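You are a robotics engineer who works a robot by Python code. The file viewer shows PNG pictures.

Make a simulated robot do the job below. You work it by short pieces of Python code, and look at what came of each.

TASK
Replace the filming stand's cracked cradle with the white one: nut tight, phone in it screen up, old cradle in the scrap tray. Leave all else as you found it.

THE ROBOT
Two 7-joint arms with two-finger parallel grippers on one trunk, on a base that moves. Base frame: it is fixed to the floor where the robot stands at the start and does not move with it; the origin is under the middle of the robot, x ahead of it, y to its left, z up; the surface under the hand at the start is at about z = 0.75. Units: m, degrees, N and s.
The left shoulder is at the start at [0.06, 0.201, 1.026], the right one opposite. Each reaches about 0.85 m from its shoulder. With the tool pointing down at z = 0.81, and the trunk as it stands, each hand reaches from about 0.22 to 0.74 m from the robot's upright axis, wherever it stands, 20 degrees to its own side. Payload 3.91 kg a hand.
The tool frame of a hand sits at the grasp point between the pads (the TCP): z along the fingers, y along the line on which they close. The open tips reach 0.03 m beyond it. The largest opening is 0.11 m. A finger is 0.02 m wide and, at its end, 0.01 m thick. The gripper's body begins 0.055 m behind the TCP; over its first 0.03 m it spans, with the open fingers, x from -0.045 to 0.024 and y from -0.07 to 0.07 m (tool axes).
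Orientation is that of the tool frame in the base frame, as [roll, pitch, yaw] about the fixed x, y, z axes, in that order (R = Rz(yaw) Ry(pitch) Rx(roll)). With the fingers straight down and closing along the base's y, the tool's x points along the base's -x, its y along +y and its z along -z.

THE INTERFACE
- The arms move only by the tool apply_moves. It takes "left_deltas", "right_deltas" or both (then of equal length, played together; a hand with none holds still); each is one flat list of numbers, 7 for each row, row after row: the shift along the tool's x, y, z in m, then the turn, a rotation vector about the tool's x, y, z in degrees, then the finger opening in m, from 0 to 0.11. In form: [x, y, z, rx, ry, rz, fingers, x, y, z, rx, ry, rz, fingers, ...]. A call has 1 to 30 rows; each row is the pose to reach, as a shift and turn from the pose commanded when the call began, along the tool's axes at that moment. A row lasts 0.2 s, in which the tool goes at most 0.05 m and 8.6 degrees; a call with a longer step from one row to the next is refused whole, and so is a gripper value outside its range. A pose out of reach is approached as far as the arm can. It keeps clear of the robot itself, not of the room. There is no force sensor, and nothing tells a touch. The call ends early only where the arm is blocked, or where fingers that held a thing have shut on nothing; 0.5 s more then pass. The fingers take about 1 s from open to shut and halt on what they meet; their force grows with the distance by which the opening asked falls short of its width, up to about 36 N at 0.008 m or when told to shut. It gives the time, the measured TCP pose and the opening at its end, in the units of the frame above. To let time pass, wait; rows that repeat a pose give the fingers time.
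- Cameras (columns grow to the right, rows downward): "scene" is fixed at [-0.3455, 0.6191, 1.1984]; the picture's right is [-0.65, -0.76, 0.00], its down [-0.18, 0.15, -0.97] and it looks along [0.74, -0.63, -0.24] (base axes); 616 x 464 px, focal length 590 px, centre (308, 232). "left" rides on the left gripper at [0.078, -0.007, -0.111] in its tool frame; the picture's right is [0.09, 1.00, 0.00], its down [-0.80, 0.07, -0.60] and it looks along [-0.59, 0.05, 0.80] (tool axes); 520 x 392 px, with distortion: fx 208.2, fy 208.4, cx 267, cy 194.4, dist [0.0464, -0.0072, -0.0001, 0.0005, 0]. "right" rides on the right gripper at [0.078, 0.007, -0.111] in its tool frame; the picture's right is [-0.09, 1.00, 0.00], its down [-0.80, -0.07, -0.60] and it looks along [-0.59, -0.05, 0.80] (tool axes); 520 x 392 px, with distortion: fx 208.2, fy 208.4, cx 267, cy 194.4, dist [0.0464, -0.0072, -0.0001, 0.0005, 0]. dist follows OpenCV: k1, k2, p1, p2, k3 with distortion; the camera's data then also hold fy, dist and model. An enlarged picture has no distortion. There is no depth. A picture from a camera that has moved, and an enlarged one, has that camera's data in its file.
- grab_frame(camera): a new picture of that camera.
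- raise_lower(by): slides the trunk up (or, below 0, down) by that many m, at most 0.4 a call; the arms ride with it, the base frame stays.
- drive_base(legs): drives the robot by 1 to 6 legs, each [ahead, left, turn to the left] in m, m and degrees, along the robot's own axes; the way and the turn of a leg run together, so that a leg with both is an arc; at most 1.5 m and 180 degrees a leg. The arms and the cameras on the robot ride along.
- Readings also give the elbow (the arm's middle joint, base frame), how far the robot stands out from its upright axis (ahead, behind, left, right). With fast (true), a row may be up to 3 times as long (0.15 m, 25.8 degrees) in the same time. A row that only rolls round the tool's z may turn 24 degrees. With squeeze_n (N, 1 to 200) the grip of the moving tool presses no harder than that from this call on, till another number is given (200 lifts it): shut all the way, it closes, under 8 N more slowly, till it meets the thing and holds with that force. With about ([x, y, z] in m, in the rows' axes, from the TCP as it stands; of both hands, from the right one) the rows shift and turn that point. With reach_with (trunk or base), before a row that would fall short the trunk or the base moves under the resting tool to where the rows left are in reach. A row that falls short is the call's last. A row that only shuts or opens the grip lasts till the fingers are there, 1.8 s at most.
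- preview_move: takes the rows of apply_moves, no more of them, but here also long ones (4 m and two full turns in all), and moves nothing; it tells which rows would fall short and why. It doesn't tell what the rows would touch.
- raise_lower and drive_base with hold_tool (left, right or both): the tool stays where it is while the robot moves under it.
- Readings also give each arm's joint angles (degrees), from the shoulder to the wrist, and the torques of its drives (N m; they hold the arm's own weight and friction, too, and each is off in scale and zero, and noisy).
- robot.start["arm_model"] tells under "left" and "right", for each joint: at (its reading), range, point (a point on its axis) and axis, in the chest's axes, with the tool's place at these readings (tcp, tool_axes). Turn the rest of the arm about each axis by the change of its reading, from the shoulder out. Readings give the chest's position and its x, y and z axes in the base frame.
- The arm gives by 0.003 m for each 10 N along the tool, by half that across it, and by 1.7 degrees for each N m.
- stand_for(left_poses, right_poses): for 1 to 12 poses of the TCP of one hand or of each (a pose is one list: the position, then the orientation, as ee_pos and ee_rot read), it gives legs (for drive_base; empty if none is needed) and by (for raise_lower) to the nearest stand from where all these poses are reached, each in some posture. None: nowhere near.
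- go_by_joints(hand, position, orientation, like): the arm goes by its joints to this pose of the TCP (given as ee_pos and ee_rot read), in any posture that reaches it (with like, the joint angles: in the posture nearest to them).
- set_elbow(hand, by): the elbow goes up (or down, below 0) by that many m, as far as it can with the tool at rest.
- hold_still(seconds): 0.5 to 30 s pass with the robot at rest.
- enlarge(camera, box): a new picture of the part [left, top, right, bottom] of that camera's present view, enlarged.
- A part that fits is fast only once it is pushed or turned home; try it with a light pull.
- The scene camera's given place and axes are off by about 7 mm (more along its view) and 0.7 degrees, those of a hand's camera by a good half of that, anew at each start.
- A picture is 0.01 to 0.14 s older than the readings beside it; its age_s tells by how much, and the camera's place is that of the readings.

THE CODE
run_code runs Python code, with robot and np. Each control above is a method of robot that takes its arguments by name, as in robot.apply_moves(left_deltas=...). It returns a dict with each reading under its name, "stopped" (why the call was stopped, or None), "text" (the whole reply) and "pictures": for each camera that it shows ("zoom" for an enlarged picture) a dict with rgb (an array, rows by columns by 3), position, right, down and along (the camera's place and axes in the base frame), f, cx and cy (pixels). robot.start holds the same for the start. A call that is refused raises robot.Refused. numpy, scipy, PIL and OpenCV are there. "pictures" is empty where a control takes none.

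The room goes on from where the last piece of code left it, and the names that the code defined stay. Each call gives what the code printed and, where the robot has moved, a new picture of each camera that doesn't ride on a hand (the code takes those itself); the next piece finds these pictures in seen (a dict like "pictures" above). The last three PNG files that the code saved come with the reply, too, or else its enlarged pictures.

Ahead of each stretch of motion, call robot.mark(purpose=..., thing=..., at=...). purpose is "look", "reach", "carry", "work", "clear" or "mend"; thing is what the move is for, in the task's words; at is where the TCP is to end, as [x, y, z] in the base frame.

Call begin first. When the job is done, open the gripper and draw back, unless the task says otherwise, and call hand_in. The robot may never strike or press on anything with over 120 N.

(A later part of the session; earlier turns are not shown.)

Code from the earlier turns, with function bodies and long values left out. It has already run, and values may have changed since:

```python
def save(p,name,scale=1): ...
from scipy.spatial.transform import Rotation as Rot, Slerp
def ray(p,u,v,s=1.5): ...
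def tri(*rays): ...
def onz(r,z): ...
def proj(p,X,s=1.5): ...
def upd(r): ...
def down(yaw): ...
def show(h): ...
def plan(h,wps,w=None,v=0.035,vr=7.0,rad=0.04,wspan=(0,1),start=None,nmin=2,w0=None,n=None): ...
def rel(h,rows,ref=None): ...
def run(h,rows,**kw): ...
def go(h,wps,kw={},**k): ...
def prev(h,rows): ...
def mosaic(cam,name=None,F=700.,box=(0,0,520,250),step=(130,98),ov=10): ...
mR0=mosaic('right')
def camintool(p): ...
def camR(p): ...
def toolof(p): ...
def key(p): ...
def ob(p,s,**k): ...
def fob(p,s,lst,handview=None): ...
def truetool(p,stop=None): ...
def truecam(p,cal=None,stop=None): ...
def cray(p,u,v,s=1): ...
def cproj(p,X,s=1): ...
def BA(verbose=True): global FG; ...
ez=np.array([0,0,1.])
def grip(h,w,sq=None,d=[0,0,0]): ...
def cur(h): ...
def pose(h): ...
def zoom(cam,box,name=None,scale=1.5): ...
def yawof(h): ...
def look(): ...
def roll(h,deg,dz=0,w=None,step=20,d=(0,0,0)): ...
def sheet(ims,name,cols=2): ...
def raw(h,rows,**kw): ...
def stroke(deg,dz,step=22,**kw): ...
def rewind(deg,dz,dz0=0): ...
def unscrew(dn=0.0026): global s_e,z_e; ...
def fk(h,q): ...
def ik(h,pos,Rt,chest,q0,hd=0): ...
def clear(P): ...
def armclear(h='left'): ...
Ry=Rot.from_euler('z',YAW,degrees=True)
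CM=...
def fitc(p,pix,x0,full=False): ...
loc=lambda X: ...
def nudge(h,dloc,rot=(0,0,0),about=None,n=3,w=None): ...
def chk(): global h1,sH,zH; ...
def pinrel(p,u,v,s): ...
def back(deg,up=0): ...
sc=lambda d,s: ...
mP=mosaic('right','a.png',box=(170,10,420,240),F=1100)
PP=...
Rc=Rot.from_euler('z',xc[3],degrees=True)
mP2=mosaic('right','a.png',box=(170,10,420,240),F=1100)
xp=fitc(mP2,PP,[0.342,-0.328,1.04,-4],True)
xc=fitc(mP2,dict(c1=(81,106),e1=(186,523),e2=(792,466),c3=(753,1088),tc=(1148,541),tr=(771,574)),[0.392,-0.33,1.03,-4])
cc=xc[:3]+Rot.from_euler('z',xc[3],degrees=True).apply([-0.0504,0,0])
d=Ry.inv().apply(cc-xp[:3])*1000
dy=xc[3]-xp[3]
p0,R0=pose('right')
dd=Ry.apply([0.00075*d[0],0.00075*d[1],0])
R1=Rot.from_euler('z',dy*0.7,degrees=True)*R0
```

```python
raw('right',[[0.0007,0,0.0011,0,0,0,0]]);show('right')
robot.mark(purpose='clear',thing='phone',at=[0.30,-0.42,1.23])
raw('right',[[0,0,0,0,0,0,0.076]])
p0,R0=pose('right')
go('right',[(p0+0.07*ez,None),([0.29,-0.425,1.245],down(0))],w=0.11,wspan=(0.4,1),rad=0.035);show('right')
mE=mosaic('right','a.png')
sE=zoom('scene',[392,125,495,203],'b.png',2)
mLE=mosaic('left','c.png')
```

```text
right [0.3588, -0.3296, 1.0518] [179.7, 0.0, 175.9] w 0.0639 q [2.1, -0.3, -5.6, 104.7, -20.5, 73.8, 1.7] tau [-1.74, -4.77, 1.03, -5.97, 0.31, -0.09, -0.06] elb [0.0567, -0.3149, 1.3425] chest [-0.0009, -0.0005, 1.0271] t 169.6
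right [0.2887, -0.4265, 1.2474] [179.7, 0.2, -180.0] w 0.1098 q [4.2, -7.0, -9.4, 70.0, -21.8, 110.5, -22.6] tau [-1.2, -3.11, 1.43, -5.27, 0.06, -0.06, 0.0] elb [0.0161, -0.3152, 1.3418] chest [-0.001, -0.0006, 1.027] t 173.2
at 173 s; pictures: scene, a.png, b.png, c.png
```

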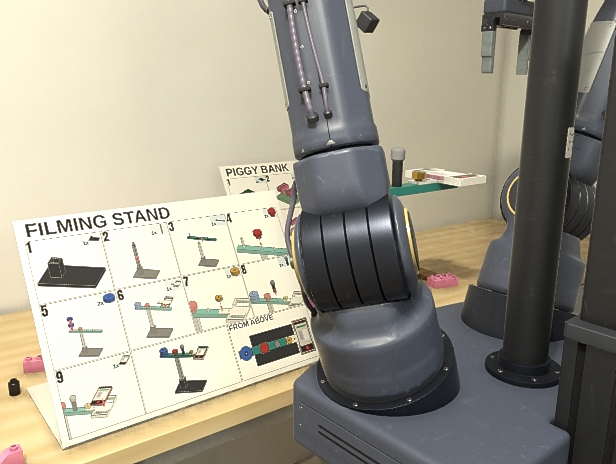

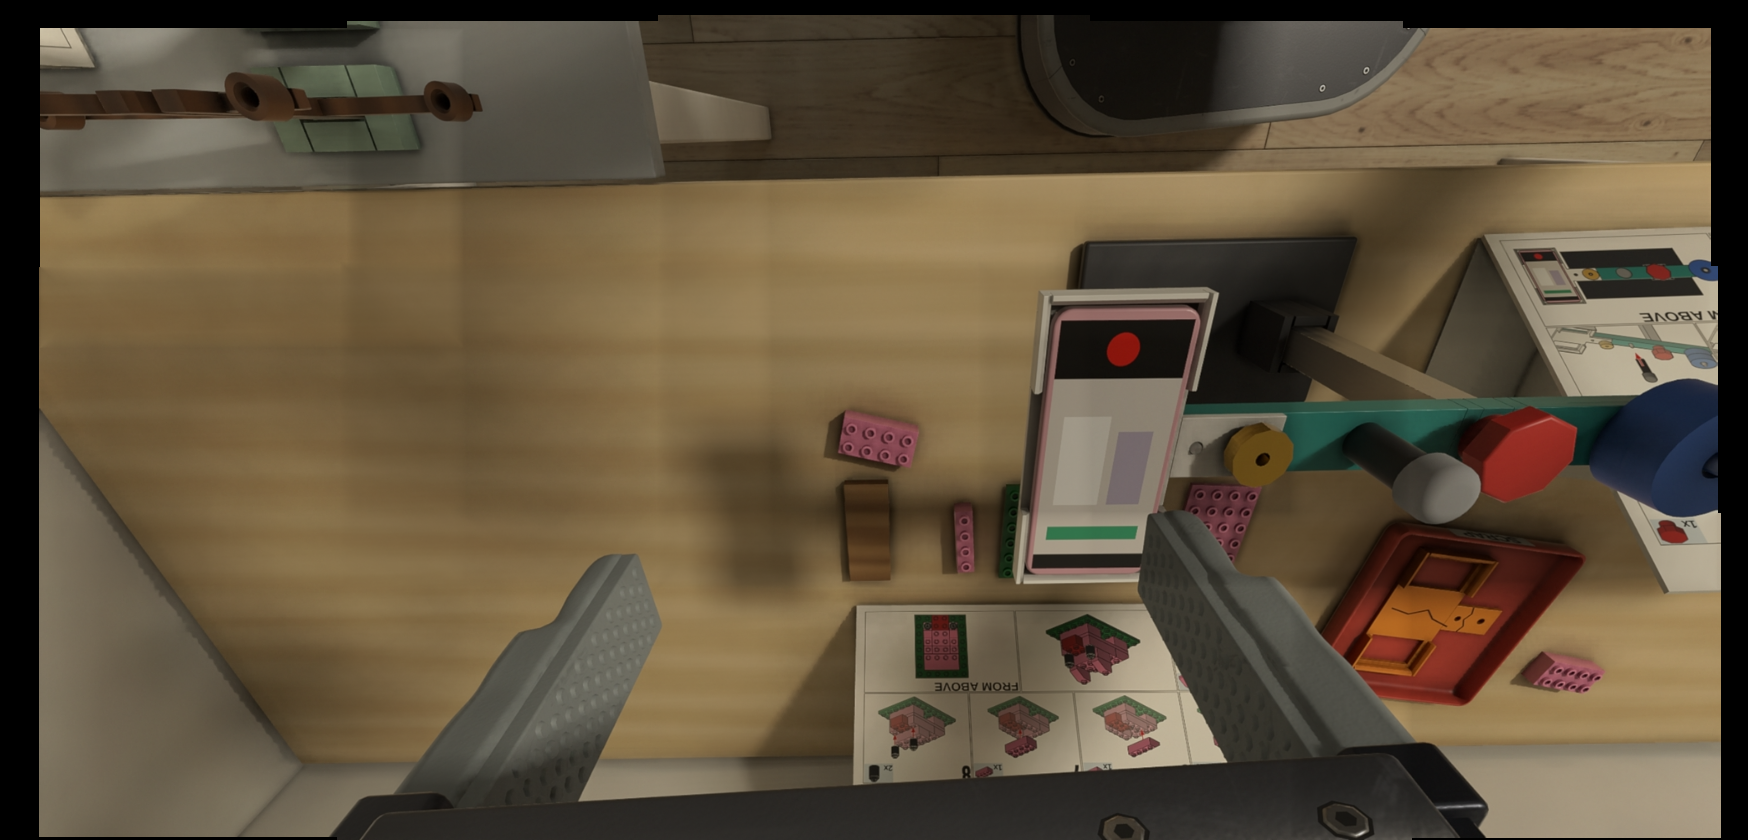

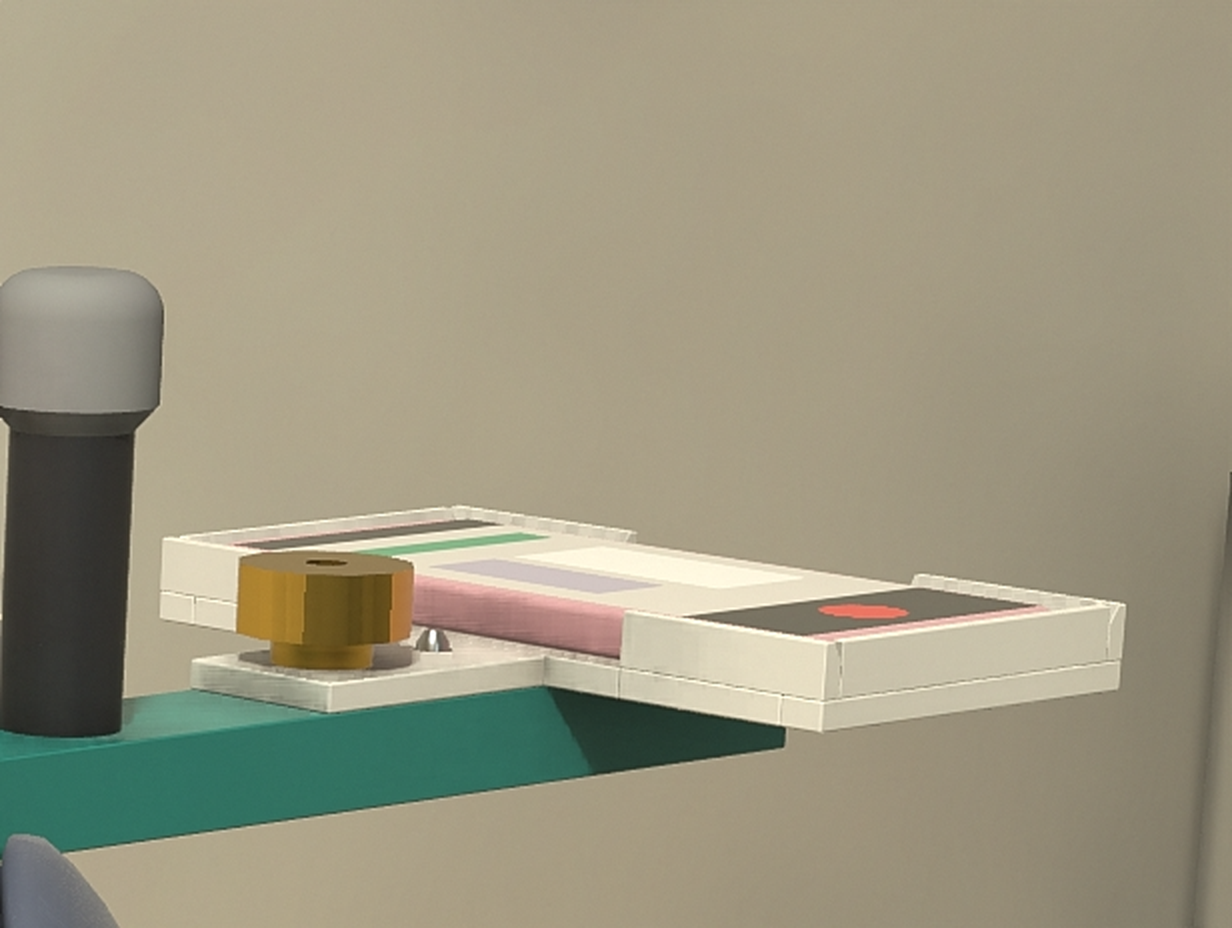

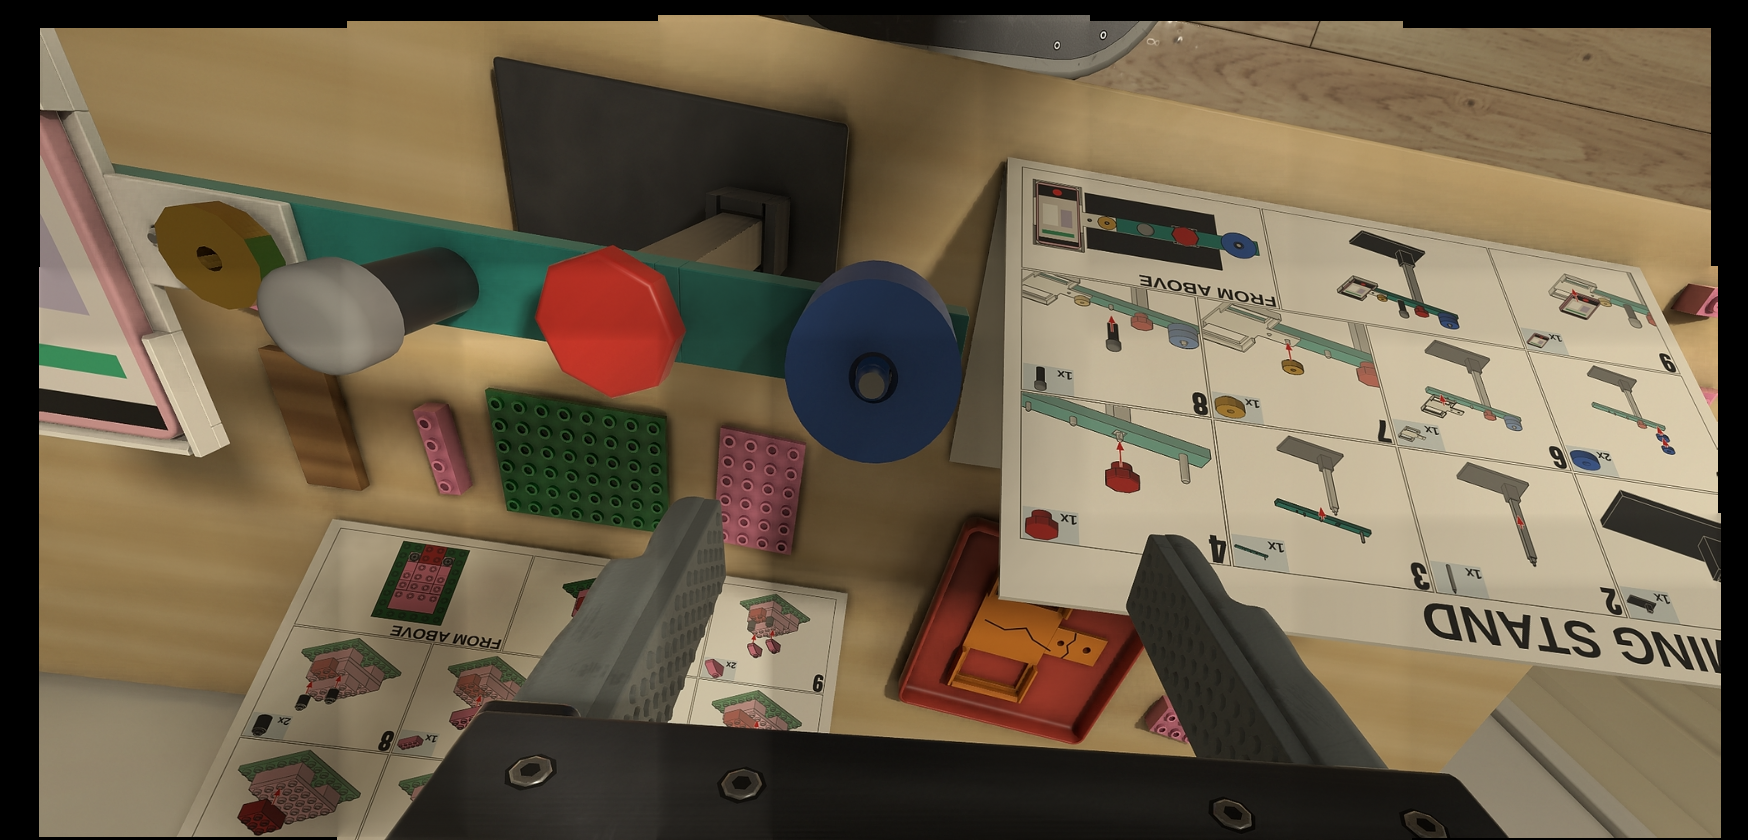

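```python
for n,a,b,z in(('tray NL',(1593,561),(1584,557),.778),('tray FL',(1476,707),(1466,704),.778),('base',(1357,243),(1356,238),.762),('base1',(1088,247),(1085,243),.762),('sheet',(1666,595),(1667,591),1.017),('piggy',(859,607),(857,605),.756)):
    print(n,(onz(cray(mE,*b),z)-onz(cray(mR0,*a),z))*1000)
zoom('right',[380,145,490,228],'a.png',2);
```

```text
tray NL [ 1.2057 -5.5051  0.    ]
tray FL [ 2.368  -7.3294  0.    ]
base [1.0582 0.9583 0.    ]
base1 [ 1.282  -0.0504  0.    ]
sheet [1.5996 2.0497 0.    ]
piggy [1.36   0.4139 0.    ]
at 173 s; pictures: a.png
```

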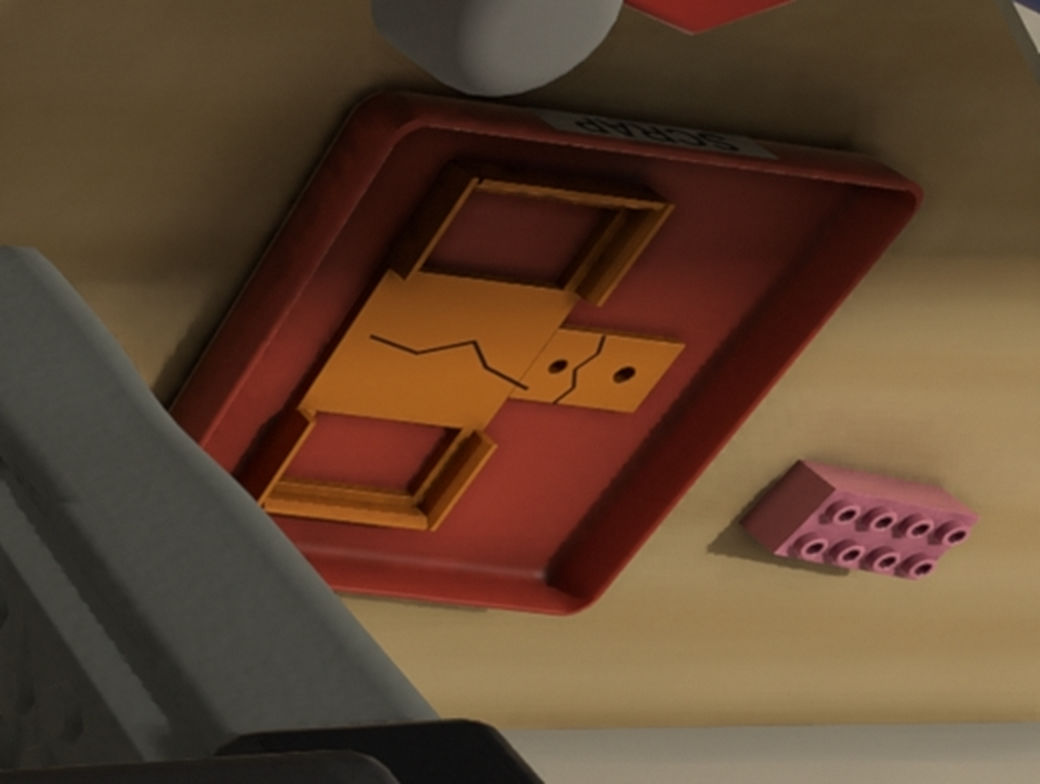

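Request:
hand_in()

```text
Handed in.
```

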